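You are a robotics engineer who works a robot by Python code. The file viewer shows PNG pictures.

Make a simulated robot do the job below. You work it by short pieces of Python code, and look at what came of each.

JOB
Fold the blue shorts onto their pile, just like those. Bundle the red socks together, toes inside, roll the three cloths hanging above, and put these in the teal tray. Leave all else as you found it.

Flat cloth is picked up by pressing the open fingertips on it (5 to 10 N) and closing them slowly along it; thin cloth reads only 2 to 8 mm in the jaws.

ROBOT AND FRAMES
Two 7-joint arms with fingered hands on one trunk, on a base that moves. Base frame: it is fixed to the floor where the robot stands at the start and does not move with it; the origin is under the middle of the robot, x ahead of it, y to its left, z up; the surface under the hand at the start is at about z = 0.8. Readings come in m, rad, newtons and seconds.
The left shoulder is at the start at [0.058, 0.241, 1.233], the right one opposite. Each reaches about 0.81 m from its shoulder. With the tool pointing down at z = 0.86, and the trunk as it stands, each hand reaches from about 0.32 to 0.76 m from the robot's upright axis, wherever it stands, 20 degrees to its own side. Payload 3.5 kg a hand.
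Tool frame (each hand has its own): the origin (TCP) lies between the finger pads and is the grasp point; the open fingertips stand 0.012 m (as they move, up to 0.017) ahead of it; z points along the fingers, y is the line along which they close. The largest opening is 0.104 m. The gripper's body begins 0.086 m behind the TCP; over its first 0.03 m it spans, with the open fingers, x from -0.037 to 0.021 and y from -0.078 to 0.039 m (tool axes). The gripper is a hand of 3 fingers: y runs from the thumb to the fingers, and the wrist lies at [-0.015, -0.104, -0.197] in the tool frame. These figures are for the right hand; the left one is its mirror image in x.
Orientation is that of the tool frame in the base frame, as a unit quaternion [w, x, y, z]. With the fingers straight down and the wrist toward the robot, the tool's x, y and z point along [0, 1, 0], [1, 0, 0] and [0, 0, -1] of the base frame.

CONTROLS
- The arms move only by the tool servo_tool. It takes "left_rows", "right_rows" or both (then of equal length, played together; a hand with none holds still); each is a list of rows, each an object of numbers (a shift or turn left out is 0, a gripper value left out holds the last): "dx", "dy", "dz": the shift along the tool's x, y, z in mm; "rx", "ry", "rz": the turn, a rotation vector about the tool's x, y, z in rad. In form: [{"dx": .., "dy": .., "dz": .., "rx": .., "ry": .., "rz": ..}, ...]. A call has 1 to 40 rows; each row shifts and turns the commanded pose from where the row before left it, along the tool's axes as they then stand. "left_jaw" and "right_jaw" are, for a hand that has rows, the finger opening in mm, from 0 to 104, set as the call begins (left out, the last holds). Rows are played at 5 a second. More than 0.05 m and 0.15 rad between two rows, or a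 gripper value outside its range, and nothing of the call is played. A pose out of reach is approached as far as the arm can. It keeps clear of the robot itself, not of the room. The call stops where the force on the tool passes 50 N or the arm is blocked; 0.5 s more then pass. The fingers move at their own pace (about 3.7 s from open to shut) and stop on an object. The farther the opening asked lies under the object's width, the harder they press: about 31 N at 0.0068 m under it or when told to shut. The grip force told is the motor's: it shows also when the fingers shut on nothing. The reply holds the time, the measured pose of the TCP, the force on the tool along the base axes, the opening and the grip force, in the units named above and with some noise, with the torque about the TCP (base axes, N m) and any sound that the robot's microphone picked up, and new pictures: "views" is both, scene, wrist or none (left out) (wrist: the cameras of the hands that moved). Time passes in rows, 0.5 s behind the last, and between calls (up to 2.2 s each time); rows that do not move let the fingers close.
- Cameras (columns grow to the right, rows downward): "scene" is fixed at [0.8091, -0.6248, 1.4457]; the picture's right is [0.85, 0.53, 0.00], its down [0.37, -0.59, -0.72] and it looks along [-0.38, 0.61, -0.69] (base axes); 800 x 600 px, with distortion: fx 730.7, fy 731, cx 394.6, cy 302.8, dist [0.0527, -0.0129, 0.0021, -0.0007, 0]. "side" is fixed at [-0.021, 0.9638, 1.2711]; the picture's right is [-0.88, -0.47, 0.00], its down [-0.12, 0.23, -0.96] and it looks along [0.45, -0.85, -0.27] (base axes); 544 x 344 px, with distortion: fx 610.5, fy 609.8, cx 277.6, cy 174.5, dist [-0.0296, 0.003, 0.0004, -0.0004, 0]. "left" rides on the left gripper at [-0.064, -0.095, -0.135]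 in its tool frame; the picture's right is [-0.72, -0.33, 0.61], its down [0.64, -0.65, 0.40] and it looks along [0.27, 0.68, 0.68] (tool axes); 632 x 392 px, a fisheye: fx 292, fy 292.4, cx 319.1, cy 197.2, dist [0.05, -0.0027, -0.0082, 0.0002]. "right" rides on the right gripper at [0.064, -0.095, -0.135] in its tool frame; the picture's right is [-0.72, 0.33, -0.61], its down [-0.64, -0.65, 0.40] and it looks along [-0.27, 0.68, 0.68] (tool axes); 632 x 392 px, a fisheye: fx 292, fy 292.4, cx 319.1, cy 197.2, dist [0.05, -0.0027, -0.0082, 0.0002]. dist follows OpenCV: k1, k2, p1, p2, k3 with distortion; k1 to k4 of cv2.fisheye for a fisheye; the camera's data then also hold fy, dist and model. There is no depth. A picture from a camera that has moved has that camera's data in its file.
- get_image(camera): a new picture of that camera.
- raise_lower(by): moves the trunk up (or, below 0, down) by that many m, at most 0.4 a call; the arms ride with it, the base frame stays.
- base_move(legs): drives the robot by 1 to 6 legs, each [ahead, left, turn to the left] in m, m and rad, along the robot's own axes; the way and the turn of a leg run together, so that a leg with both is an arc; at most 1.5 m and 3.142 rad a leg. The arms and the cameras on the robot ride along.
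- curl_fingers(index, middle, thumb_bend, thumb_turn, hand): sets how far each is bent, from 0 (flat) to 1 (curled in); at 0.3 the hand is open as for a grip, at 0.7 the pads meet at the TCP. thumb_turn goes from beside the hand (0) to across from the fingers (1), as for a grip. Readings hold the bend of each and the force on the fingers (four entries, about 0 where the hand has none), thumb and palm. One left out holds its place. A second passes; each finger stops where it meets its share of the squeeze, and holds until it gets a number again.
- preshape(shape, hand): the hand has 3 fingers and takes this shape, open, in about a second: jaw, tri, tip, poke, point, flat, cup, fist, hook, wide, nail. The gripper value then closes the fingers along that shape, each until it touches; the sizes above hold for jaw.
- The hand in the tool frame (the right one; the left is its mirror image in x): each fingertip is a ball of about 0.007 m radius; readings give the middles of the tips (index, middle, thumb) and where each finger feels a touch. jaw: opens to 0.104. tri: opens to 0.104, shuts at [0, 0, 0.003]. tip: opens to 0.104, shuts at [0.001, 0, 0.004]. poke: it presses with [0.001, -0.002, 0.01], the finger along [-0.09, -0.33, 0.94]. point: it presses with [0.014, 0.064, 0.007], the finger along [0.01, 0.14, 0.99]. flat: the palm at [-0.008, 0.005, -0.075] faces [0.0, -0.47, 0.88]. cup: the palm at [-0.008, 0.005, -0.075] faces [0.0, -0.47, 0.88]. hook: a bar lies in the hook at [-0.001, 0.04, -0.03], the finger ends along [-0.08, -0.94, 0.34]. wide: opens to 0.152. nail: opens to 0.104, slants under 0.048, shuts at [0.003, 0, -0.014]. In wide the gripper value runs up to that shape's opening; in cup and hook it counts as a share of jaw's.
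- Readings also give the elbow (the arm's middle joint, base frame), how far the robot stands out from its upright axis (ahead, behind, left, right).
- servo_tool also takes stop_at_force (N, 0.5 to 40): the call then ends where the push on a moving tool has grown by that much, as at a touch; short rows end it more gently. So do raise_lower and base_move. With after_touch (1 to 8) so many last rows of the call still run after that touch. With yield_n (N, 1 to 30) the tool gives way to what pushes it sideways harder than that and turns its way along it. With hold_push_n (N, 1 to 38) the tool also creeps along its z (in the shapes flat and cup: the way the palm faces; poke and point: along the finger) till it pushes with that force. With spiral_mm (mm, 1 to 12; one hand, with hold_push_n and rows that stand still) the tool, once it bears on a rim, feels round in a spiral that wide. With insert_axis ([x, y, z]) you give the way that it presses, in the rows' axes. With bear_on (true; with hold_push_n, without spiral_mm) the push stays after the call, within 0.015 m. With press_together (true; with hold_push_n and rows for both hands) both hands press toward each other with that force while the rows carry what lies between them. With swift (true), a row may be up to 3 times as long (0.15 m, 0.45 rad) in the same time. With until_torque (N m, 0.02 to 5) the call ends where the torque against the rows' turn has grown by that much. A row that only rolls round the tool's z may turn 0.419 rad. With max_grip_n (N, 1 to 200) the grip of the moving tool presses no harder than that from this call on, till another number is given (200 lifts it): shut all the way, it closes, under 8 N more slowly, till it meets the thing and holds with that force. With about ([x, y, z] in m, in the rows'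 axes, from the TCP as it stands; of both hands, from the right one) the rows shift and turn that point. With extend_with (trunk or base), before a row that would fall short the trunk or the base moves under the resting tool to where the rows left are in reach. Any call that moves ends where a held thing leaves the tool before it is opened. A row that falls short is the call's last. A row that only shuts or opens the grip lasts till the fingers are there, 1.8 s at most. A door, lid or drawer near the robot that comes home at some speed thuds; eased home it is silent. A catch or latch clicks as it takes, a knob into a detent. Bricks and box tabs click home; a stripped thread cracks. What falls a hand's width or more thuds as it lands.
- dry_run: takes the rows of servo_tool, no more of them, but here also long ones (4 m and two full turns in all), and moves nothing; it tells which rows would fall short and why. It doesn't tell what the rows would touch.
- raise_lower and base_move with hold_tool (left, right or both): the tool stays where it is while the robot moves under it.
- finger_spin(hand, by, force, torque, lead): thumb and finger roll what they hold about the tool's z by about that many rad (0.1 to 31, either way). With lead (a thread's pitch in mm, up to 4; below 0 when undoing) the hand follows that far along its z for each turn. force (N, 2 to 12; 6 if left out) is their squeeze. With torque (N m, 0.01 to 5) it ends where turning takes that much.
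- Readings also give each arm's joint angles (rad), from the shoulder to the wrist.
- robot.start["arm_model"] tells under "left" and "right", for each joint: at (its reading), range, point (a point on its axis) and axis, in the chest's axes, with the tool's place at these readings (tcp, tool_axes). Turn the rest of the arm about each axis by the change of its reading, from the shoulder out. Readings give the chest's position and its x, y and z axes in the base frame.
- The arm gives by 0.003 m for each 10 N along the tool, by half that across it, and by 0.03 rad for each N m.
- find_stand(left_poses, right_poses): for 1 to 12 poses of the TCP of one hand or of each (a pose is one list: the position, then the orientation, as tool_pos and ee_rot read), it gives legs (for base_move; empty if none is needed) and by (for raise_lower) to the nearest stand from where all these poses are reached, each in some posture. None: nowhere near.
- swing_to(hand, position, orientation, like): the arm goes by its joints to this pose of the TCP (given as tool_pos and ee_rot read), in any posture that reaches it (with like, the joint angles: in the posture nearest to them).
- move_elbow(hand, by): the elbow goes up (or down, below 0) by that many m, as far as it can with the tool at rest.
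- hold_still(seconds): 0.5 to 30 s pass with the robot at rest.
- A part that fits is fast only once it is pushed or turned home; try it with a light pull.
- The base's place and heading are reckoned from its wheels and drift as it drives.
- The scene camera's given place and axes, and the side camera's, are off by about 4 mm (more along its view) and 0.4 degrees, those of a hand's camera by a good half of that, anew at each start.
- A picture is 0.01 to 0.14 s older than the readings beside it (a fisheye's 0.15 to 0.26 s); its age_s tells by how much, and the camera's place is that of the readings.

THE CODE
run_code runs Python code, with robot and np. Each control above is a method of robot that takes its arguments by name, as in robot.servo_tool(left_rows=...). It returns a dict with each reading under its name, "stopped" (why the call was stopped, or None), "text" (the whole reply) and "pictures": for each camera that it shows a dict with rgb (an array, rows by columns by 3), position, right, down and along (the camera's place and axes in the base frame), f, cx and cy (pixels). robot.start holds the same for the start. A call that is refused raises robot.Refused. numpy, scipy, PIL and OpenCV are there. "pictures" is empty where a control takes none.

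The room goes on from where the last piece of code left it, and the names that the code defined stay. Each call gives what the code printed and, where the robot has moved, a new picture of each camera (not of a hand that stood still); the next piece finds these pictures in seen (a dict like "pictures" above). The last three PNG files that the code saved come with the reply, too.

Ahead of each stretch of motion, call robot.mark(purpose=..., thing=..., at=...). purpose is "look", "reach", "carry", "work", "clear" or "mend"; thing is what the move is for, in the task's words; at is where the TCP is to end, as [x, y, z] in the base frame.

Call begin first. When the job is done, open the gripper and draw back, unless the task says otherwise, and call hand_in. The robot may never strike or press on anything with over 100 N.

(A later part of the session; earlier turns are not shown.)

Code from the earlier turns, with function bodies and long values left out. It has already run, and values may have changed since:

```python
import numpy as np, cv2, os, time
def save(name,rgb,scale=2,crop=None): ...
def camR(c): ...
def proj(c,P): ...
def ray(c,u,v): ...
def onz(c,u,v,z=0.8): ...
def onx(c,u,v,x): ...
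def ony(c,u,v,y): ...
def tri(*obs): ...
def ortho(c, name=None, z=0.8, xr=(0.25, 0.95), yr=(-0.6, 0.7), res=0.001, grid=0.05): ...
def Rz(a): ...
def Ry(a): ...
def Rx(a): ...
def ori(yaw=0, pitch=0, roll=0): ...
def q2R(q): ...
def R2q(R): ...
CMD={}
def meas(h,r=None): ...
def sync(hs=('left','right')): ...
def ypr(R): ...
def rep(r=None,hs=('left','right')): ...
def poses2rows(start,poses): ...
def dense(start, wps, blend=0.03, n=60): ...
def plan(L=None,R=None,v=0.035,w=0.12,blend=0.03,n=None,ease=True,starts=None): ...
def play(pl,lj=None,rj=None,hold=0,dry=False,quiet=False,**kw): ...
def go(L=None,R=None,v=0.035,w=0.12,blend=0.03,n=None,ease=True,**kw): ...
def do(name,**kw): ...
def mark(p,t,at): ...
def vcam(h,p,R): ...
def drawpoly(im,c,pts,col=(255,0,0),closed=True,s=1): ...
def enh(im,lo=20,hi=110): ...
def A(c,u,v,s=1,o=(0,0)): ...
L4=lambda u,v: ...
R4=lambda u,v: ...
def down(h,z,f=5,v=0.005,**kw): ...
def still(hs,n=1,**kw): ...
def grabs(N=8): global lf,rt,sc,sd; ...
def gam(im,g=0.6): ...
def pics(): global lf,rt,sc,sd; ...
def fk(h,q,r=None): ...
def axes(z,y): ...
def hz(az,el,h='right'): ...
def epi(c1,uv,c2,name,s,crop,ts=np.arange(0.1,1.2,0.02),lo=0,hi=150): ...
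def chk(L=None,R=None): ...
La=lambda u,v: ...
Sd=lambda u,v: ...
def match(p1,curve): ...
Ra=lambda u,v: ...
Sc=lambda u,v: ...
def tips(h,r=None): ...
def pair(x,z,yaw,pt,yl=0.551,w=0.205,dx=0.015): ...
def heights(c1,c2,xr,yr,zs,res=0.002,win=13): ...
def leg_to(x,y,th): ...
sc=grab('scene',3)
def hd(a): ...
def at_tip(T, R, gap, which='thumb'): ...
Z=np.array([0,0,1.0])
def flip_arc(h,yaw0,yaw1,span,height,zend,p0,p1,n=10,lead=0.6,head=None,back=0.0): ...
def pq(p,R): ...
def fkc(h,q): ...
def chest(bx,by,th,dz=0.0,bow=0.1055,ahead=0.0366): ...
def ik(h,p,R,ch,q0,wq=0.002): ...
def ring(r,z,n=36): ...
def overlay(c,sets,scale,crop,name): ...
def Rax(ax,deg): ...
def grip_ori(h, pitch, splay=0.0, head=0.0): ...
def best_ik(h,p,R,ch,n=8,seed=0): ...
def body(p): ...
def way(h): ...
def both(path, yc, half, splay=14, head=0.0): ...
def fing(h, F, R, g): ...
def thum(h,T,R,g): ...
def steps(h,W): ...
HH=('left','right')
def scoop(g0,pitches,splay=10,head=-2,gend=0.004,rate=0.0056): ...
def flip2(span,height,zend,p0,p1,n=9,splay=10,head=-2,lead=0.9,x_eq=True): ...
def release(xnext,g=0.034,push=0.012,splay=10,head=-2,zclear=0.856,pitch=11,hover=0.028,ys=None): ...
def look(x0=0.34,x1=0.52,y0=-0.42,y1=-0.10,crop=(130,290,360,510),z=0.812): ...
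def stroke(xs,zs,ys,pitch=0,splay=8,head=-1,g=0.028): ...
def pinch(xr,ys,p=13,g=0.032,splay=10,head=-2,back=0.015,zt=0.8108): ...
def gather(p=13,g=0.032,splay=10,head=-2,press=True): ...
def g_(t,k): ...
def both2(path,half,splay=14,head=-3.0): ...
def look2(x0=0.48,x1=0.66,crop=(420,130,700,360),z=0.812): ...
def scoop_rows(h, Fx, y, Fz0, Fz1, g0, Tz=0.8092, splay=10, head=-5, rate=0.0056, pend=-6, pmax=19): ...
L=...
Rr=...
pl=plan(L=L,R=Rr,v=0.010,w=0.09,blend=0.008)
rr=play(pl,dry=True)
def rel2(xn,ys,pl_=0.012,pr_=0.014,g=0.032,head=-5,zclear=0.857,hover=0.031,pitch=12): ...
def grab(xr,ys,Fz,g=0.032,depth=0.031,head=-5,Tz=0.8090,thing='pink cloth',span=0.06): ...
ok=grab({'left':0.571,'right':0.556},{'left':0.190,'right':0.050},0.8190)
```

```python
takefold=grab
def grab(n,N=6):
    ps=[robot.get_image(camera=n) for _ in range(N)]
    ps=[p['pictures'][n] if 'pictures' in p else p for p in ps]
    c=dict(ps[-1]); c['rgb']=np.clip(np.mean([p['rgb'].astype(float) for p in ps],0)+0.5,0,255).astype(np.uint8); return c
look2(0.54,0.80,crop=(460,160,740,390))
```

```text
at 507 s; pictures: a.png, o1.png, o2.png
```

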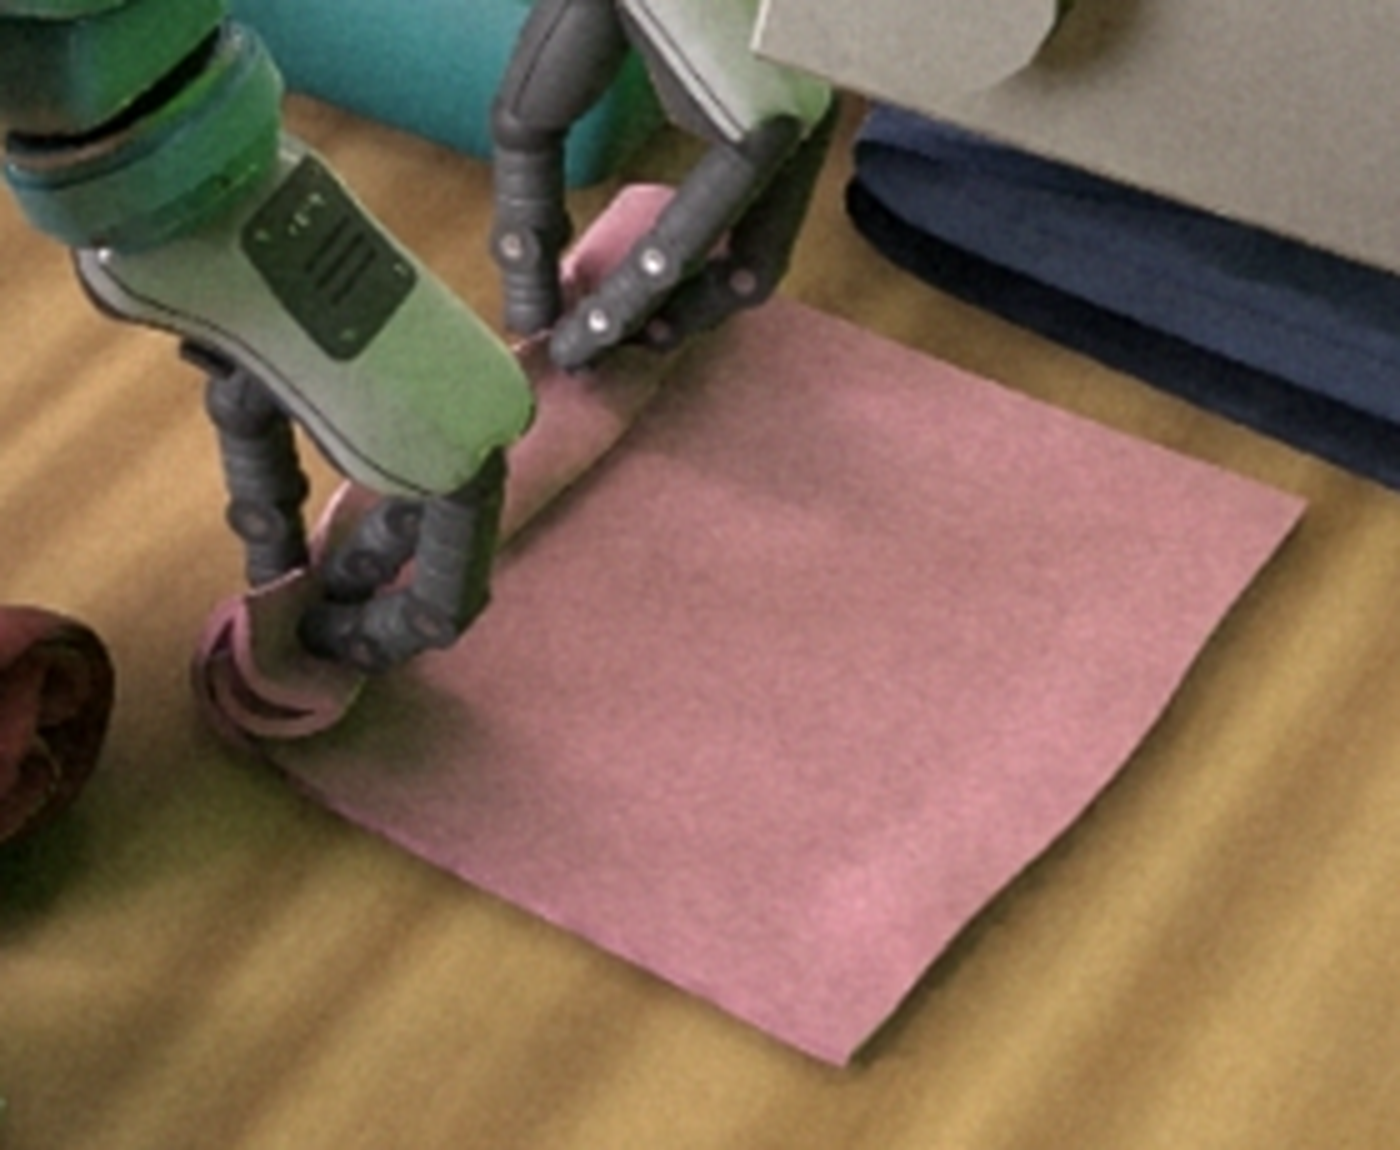

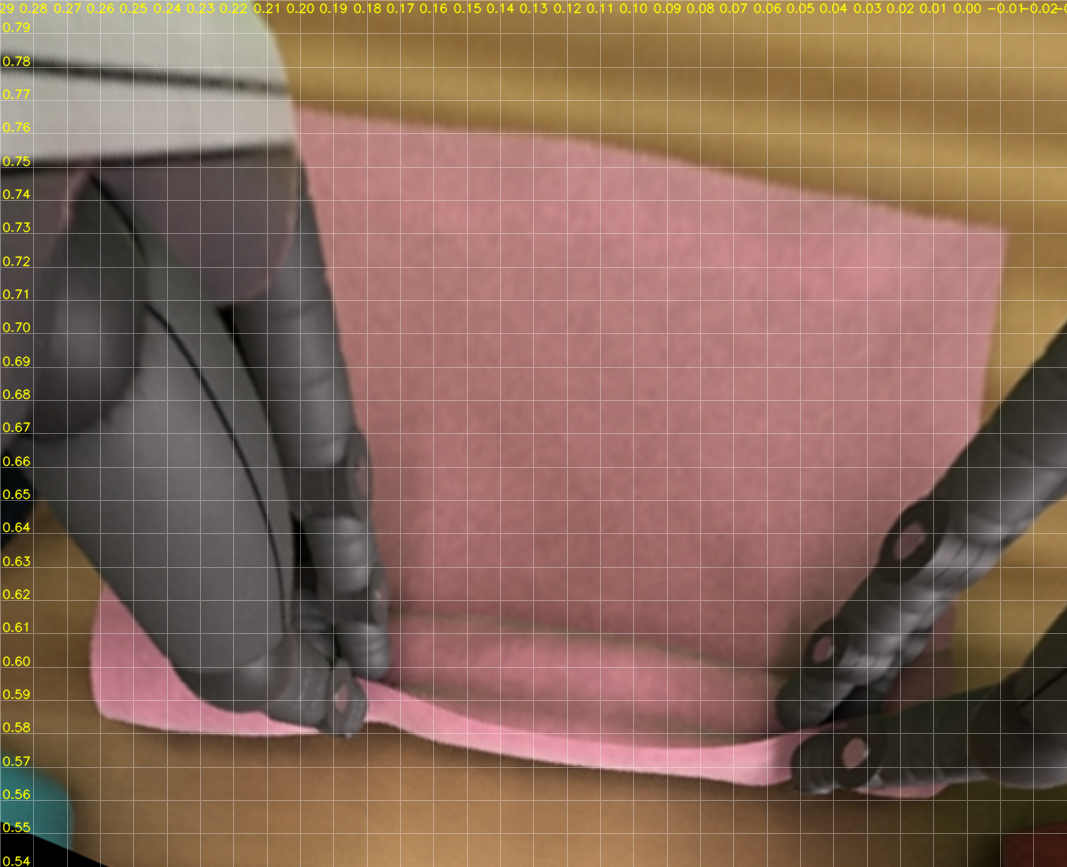

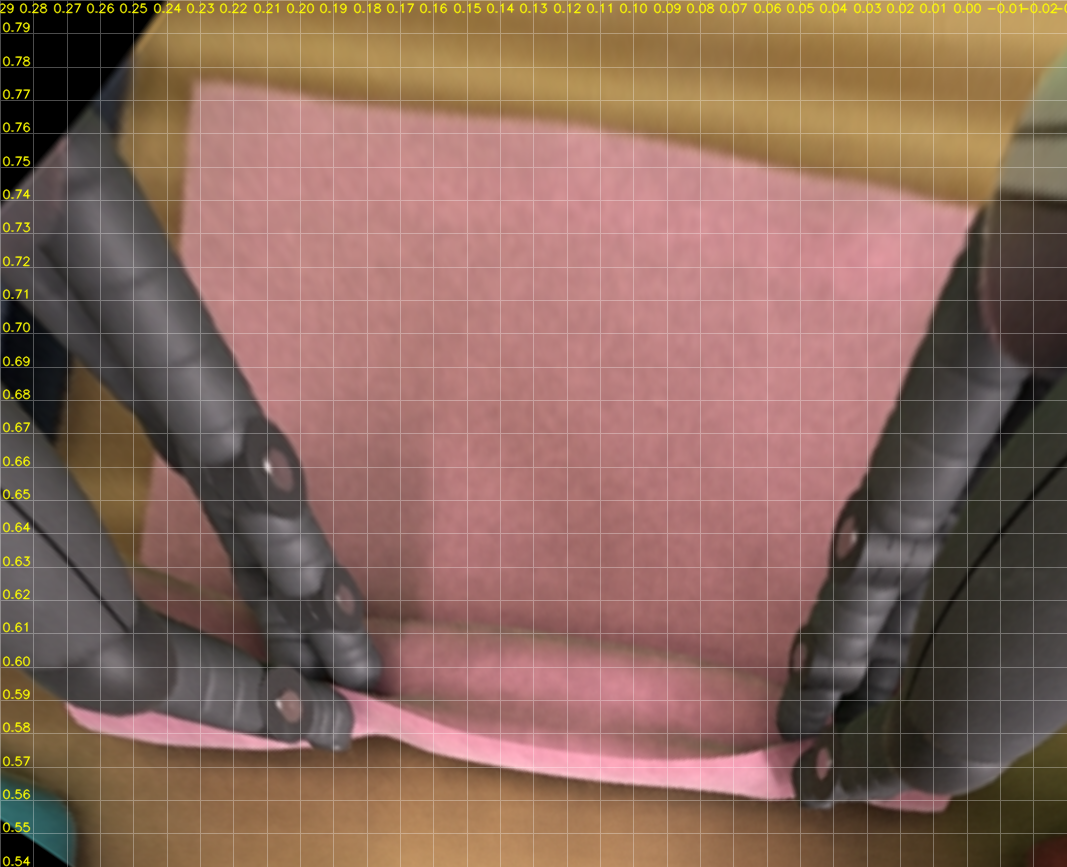

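```python
W=flip2({'left':0.059,'right':0.056},0.021,0.828,-6,-40,n=9,head=-5)
rr=play(W,dry=True)
if 'every row' in rr['text']:
    play(W)
    pics(); save('b.png',sc['rgb'],5,(460,160,740,390))
    rel2({'left':0.600,'right':0.581},{'left':0.185,'right':0.046},0.012,0.012,pitch=16,zclear=0.860,hover=0.033)
    look2(0.56,0.78,crop=(460,160,740,390))
```

```text
dry 9 every row is in reach
left fingertips at the last pose, as now bent (base frame): [[0.653, 0.172, 0.824], [0.654, 0.19, 0.822], [0.641, 0.18, 0.834]]
right fingertips at the last pose, as now bent (base frame): [[0.635, 0.052, 0.825], [0.635, 0.033, 0.82], [0.622, 0.045, 0.834]]
t 509.2 stopped: None
  left [0.6526 0.1791 0.8283] ypr [  1.6 -40.2  -8. ] err [-0.4 -0.9  0.3] F [0.2, 0.6, 0.6] gap 0.0 grip 15.0 ff [0.0, 0.0, 0.0, 0.0, 0.1, 0.1] q [ 1.45  0.34 -1.55  1.02  1.53 -1.33  0.72]
  right [0.6346 0.0435 0.8285] ypr [-11.4 -39.9   7.8] err [0.1 0.1 0.5] F [1.3, -1.2, 0.5] gap 0.0 grip 15.4 ff [0.1, 0.0, 0.0, 0.1, 0.0, 0.0] q [ 1.18  0.07 -0.98  0.99  0.96 -1.59  0.88]
   ["left joints allow a turn about the tool's z of: [0.873, -0.873]", "right joints allow a turn about the tool's z of: [0.524, -1.047]"]
dry 13 every row is in reach
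left fingertips at the last pose, as now bent (base frame): [[0.621, 0.173, 0.851], [0.627, 0.193, 0.848], [0.609, 0.184, 0.844]]
right fingertips at the last pose, as now bent (base frame): [[0.605, 0.052, 0.851], [0.609, 0.033, 0.848], [0.59, 0.045, 0.844]]
t 512.4 stopped: None
  left [0.6223 0.1841 0.8525] ypr [-7.9 16.4 -9.5] err [0.1 0.5 0.5] F [1.2, -0.1, 0.2] gap 0.0318 grip 0.0 ff [0.0, 0.0, 0.0, 0.0, 0.0, 0.0] q [ 1.27  0.8  -1.67  2.1   0.12 -1.12  1.68]
  right [0.6031 0.0435 0.852 ] ypr [-2.2 16.   9.3] err [-0. -0.  0.] F [-0.6, 0.3, 0.5] gap 0.0333 grip 0.0 ff [0.0, 0.0, 0.0, 0.1, 0.0, 0.0] q [ 0.92  0.4  -1.31  2.   -0.03 -1.47  1.46]
   ["left joints allow a turn about the tool's z of: [5.934, -1.745]", "right joints allow a turn about the tool's z of: [0.873, -1.396]"]
at 512 s; pictures: scene, right, left, side, a.png, o1.png, o2.png
```

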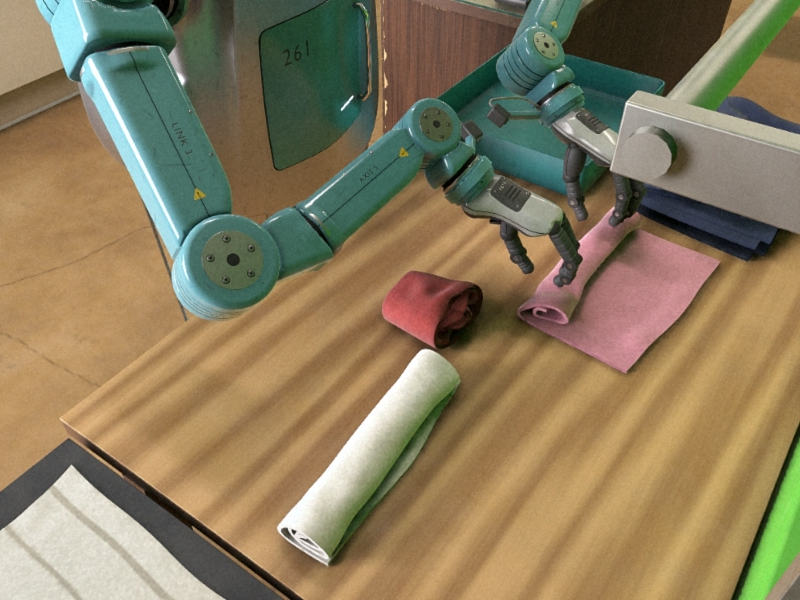

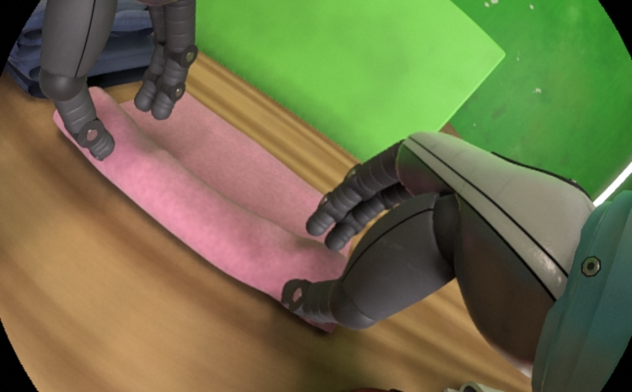

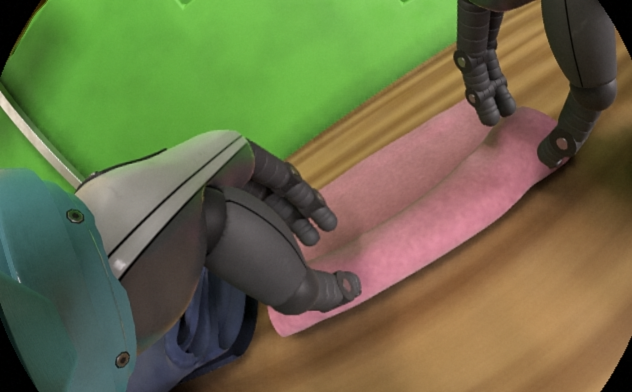

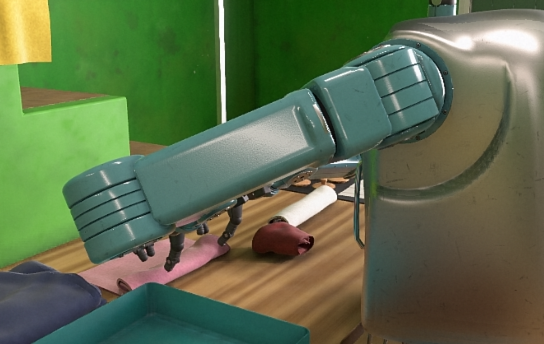

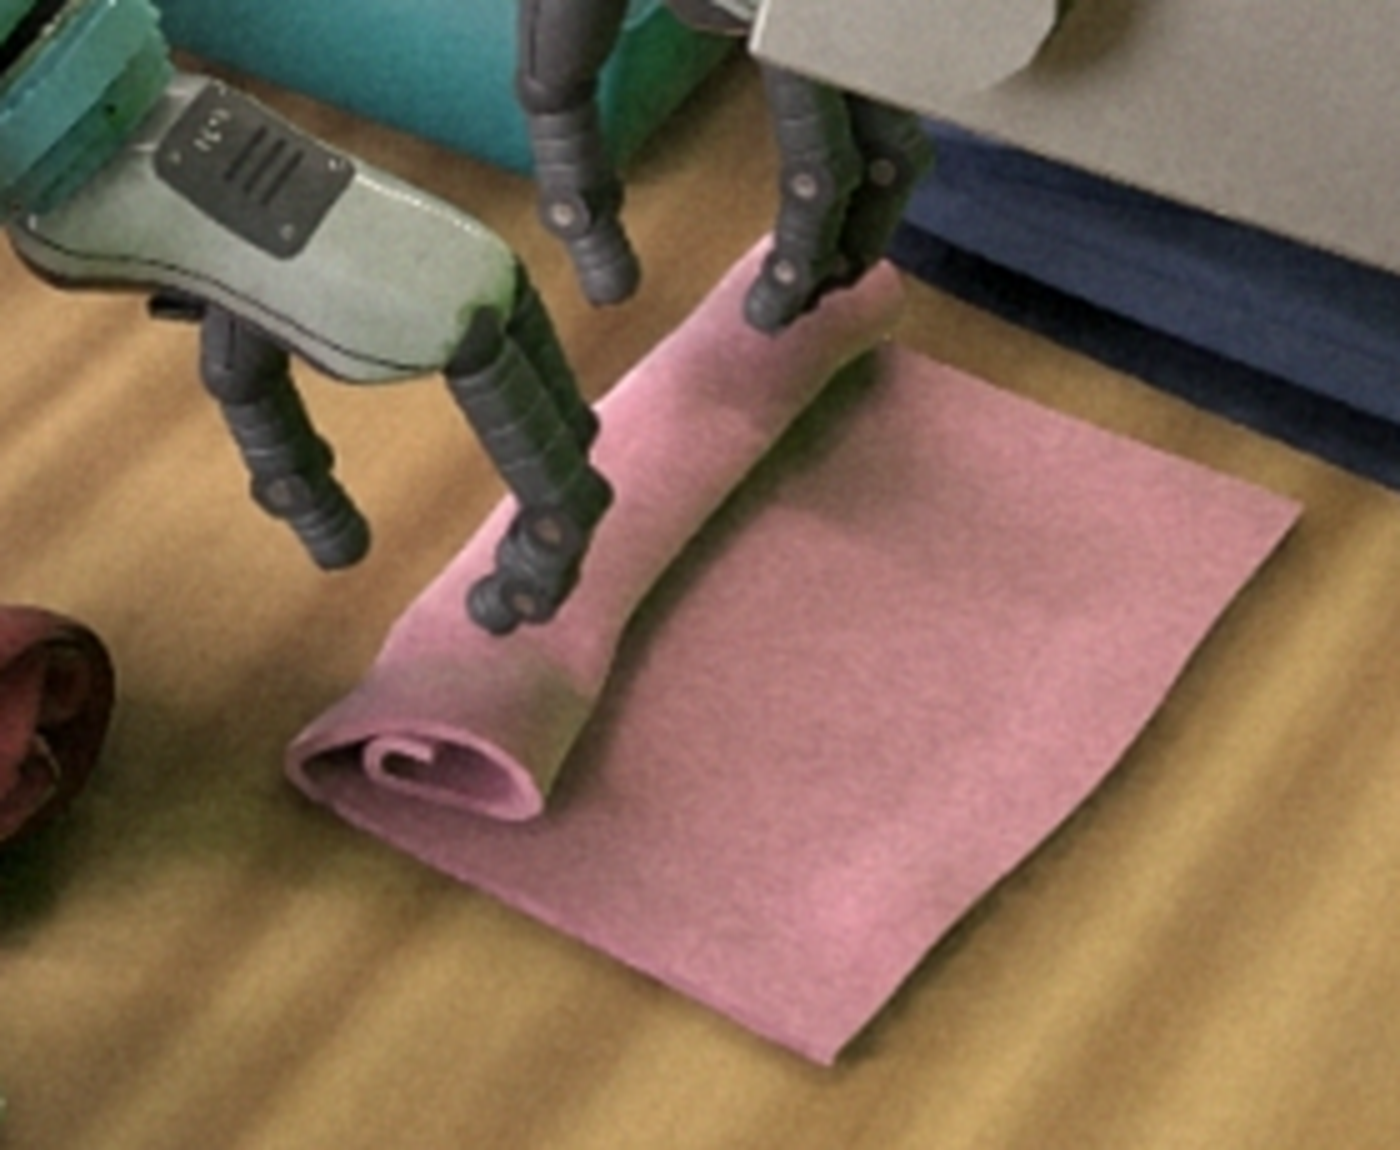

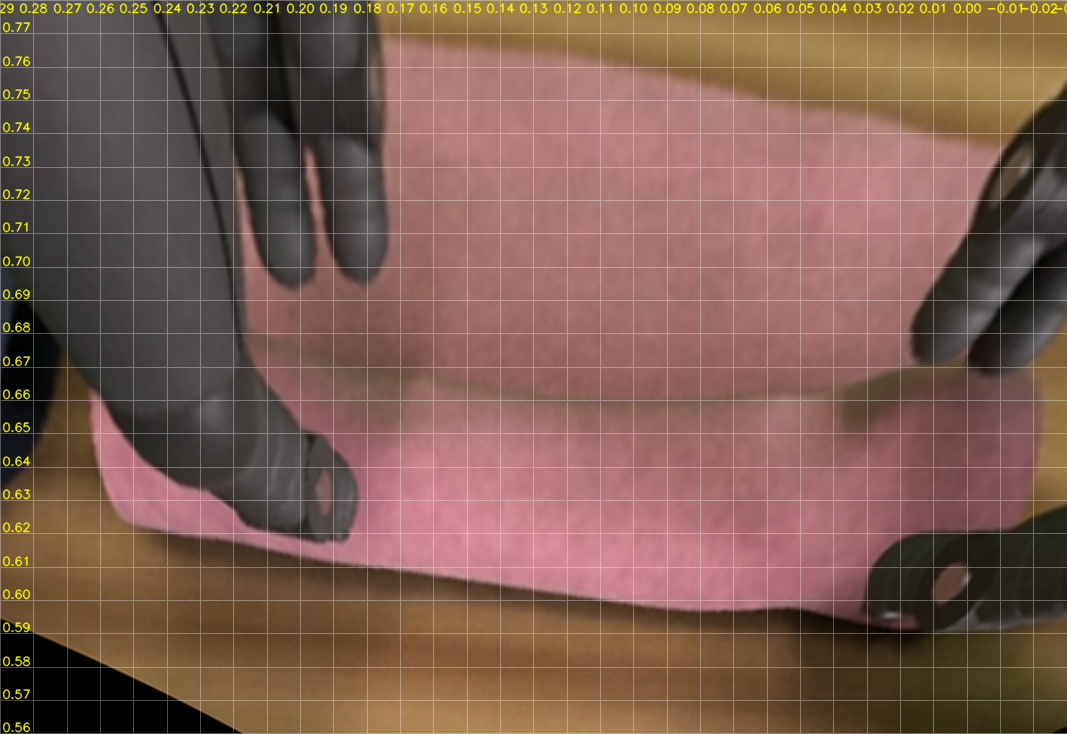

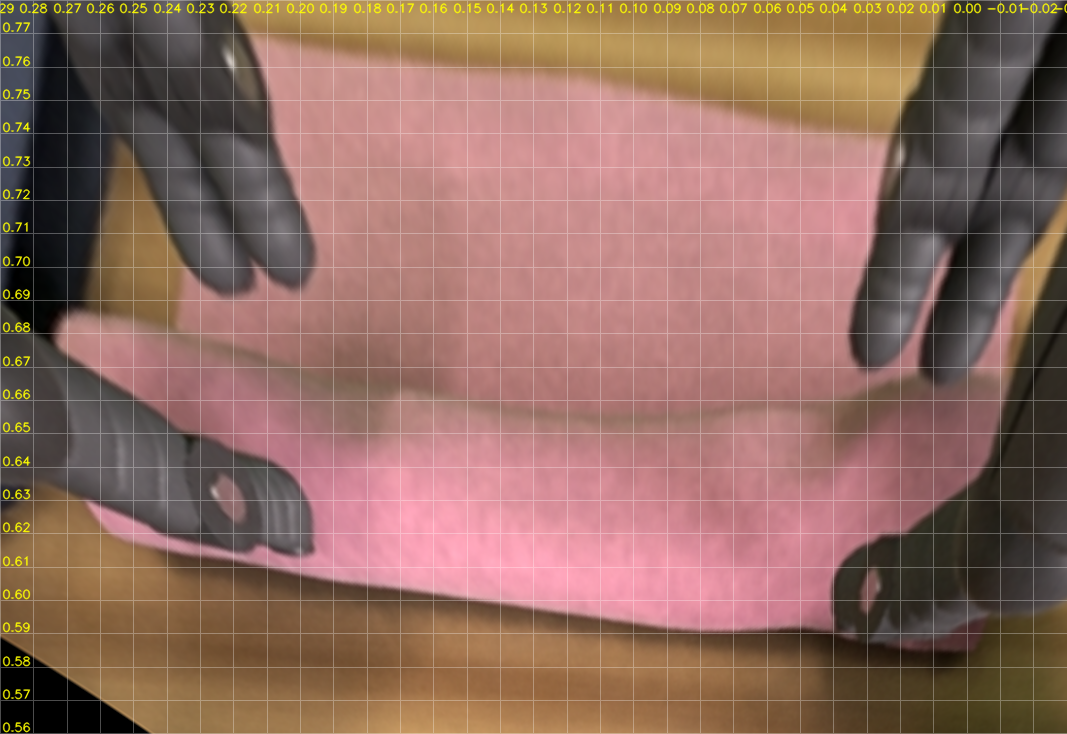

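```python
ok=takefold({'left':0.608,'right':0.596},{'left':0.186,'right':0.046},0.8215,g=0.036,depth=0.034)
print(ok)
look2(0.58,0.78,crop=(480,160,740,390))
```

```text
dry 15 every row is in reach
left fingertips at the last pose, as now bent (base frame): [[0.656, 0.172, 0.823], [0.657, 0.189, 0.82], [0.61, 0.183, 0.828]]
right fingertips at the last pose, as now bent (base frame): [[0.645, 0.049, 0.823], [0.644, 0.033, 0.82], [0.598, 0.047, 0.828]]
t 513.8 stopped: None
  left [0.617  0.1825 0.8197] ypr [-7.8 16.3 -9.5] err [ 0.3 -0.   0.3] F [0.3, -0.3, 2.4] gap 0.0352 grip 0.1 ff [0.1, 0.1, 0.0, 0.1, 0.4, 0.0] q [ 1.21  0.77 -1.7   2.04  0.02 -1.09  1.74]
  right [0.6048 0.0464 0.8201] ypr [-2.3 16.3  9.5] err [-0.2  0.4  0.7] F [-0.1, -0.4, 2.5] gap 0.0363 grip 0.0 ff [0.0, 0.0, 0.0, 0.0, 0.0, 0.0] q [ 0.87  0.39 -1.34  1.92 -0.1  -1.39  1.5 ]
   ["left joints allow a turn about the tool's z of: [5.934, -1.92]", "right joints allow a turn about the tool's z of: [1.222, -1.745]"]
left [[0.6417, 0.1735, 0.8237], [0.6434, 0.1902, 0.8221], [0.5937, 0.1851, 0.8098]]
right [[0.6305, 0.0506, 0.8245], [0.6295, 0.0336, 0.8215], [0.5806, 0.0491, 0.8103]]
t 516.3 stopped: None
  left [0.6337 0.1807 0.8284] ypr [-4.2 -6.3 -9.8] err [ 0.3 -0.3 -0.1] F [0.6, -0.2, 0.3] gap 0.0 grip 14.8 ff [0.0, 0.0, 0.0, 0.0, 0.1, 0.0] q [ 1.44  0.68 -1.7   1.82  0.78 -1.01  1.4 ]
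  right [0.6217 0.0454 0.8282] ypr [-6.2 -6.4 10.1] err [ 0.   0.8 -0.3] F [0.9, 0.0, 0.5] gap 0.0 grip 15.2 ff [0.1, 0.0, 0.0, 0.1, 0.0, 0.1] q [ 1.03  0.33 -1.19  1.71  0.47 -1.43  1.3 ]
   ["left joints allow a turn about the tool's z of: [0.524, -2.269]", "right joints allow a turn about the tool's z of: [1.92, -2.269]"]
left [[0.6348, 0.1754, 0.8246], [0.6373, 0.1908, 0.8218], [0.6202, 0.1823, 0.8258]] 0.0161
right [[0.6238, 0.051, 0.8257], [0.6262, 0.0341, 0.8225], [0.6082, 0.047, 0.8258]] 0.0174
True
at 516 s; pictures: scene, right, left, side, a.png, o1.png, o2.png
```

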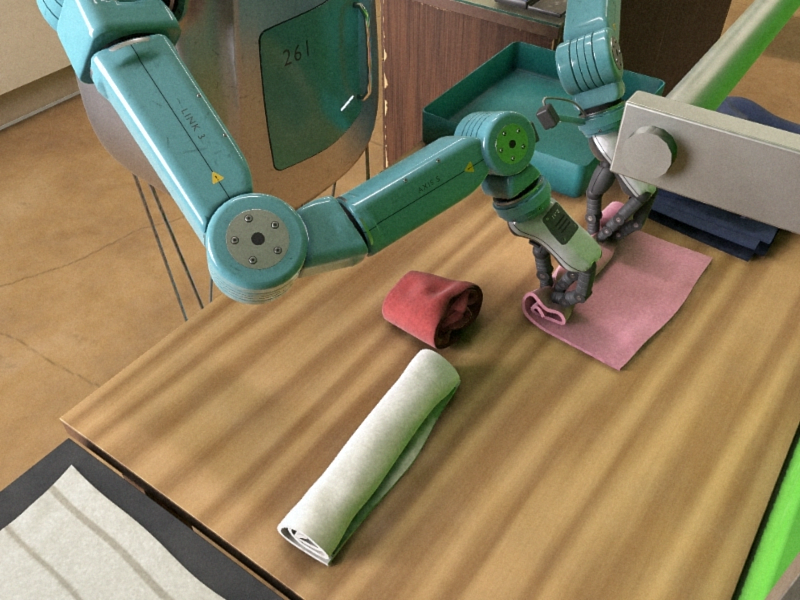

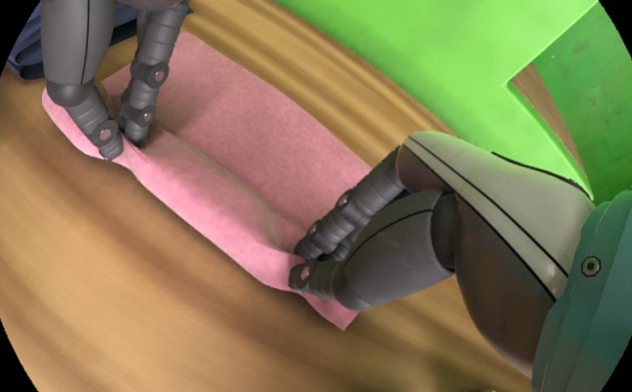

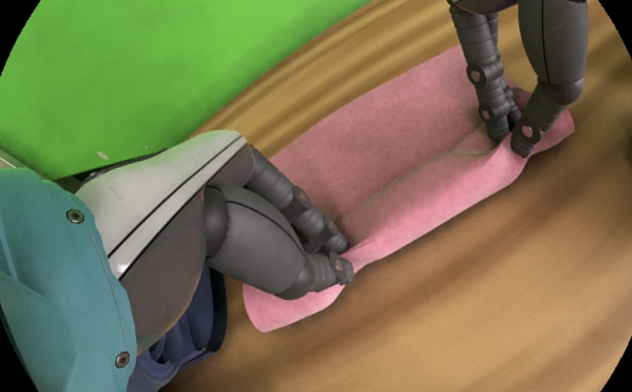

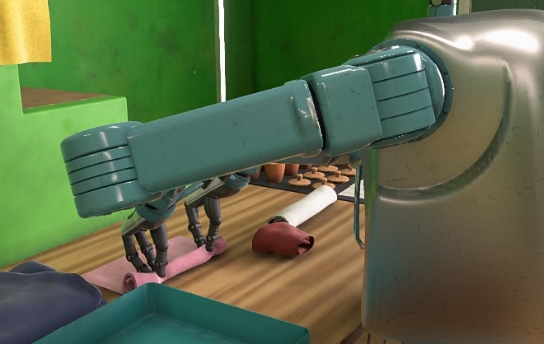

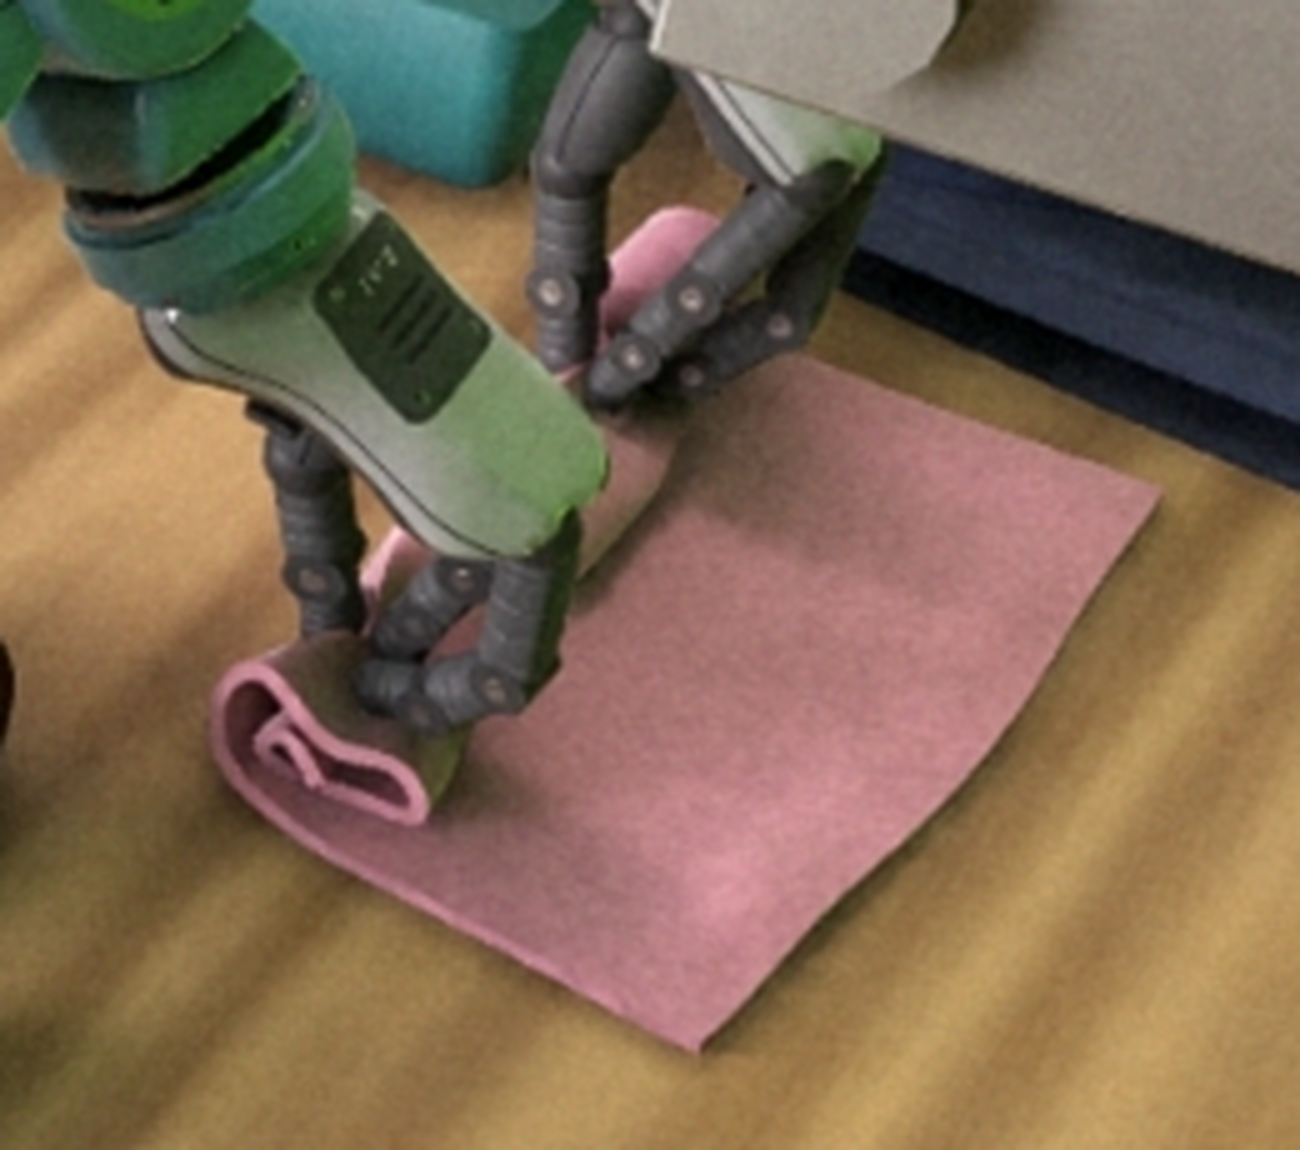

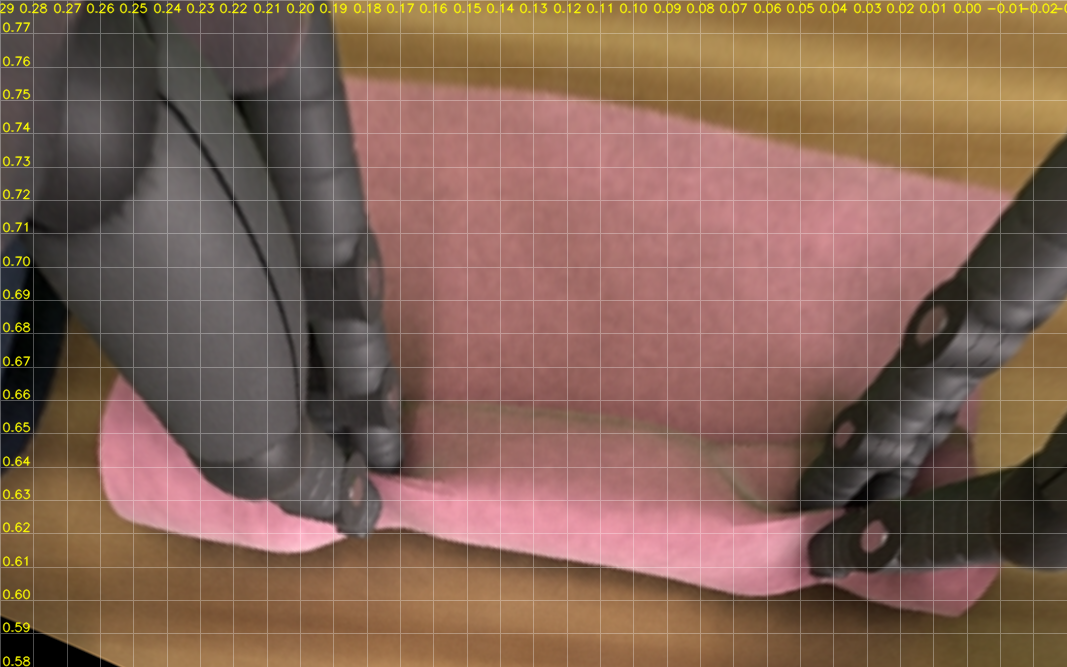

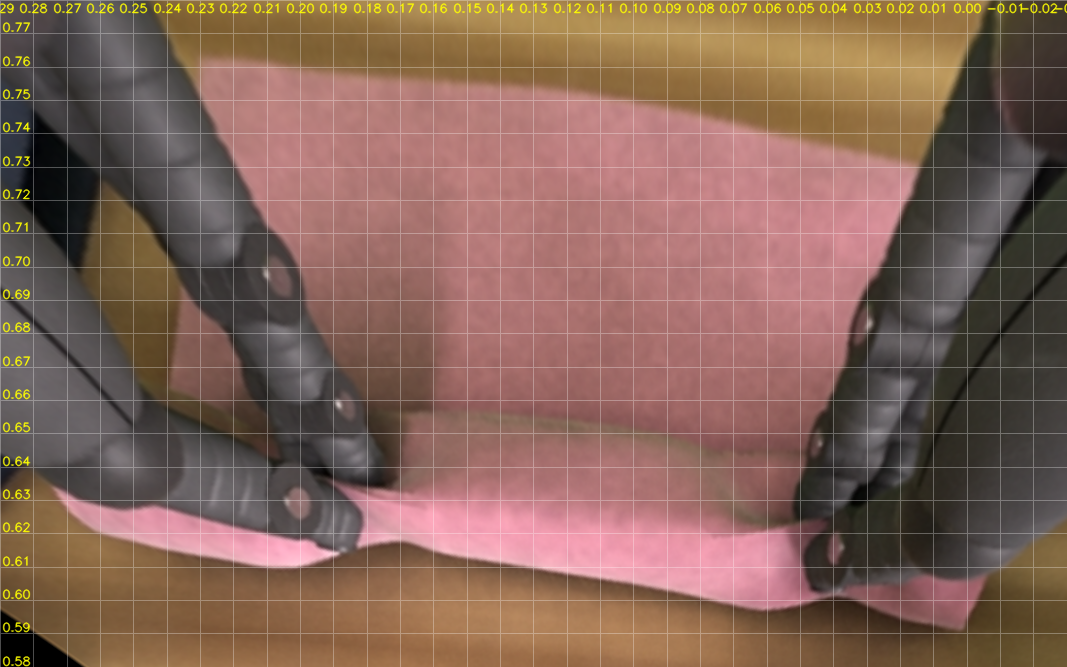

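```python
for p1 in (-40,-36,-32):
    W=flip2({'left':0.062,'right':0.055},0.020,0.8285,-6,p1,n=9,head=-6)
    rr=play(W,dry=True)
    if 'every row' in rr['text']: break
if 'every row' in rr['text']:
    play(W)
    look2(0.60,0.78,crop=(480,160,740,390))
```

```text
dry 9 every row is in reach
left fingertips at the last pose, as now bent (base frame): [[0.693, 0.17, 0.825], [0.696, 0.185, 0.821], [0.682, 0.176, 0.834]]
right fingertips at the last pose, as now bent (base frame): [[0.677, 0.045, 0.825], [0.677, 0.029, 0.821], [0.664, 0.041, 0.834]]
t 518.7 stopped: None
  left [0.6951 0.1746 0.8284] ypr [  0.9 -40.5  -7.6] err [-0.3  0.4 -0.1] F [0.9, -0.5, 1.0] gap 0.0 grip 14.6 ff [0.0, 0.1, 0.1, 0.1, 0.1, 0.0] q [ 1.48  0.07 -1.55  0.44  1.61 -1.36  0.4 ]
  right [0.6767 0.0395 0.8293] ypr [-12.5 -40.2   7.8] err [ 0.3 -0.2  0.8] F [0.7, -0.6, 0.1] gap 0.0 grip 14.9 ff [0.0, 0.0, 0.0, 0.0, 0.0, 0.0] q [ 1.36 -0.08 -1.08  0.51  1.09 -1.44  0.68]
   ["left joints allow a turn about the tool's z of: [0.175, -0.175]", "right joints allow a turn about the tool's z of: [0.175, -0.698]"]
at 519 s; pictures: scene, right, left, side, a.png, o1.png, o2.png
```

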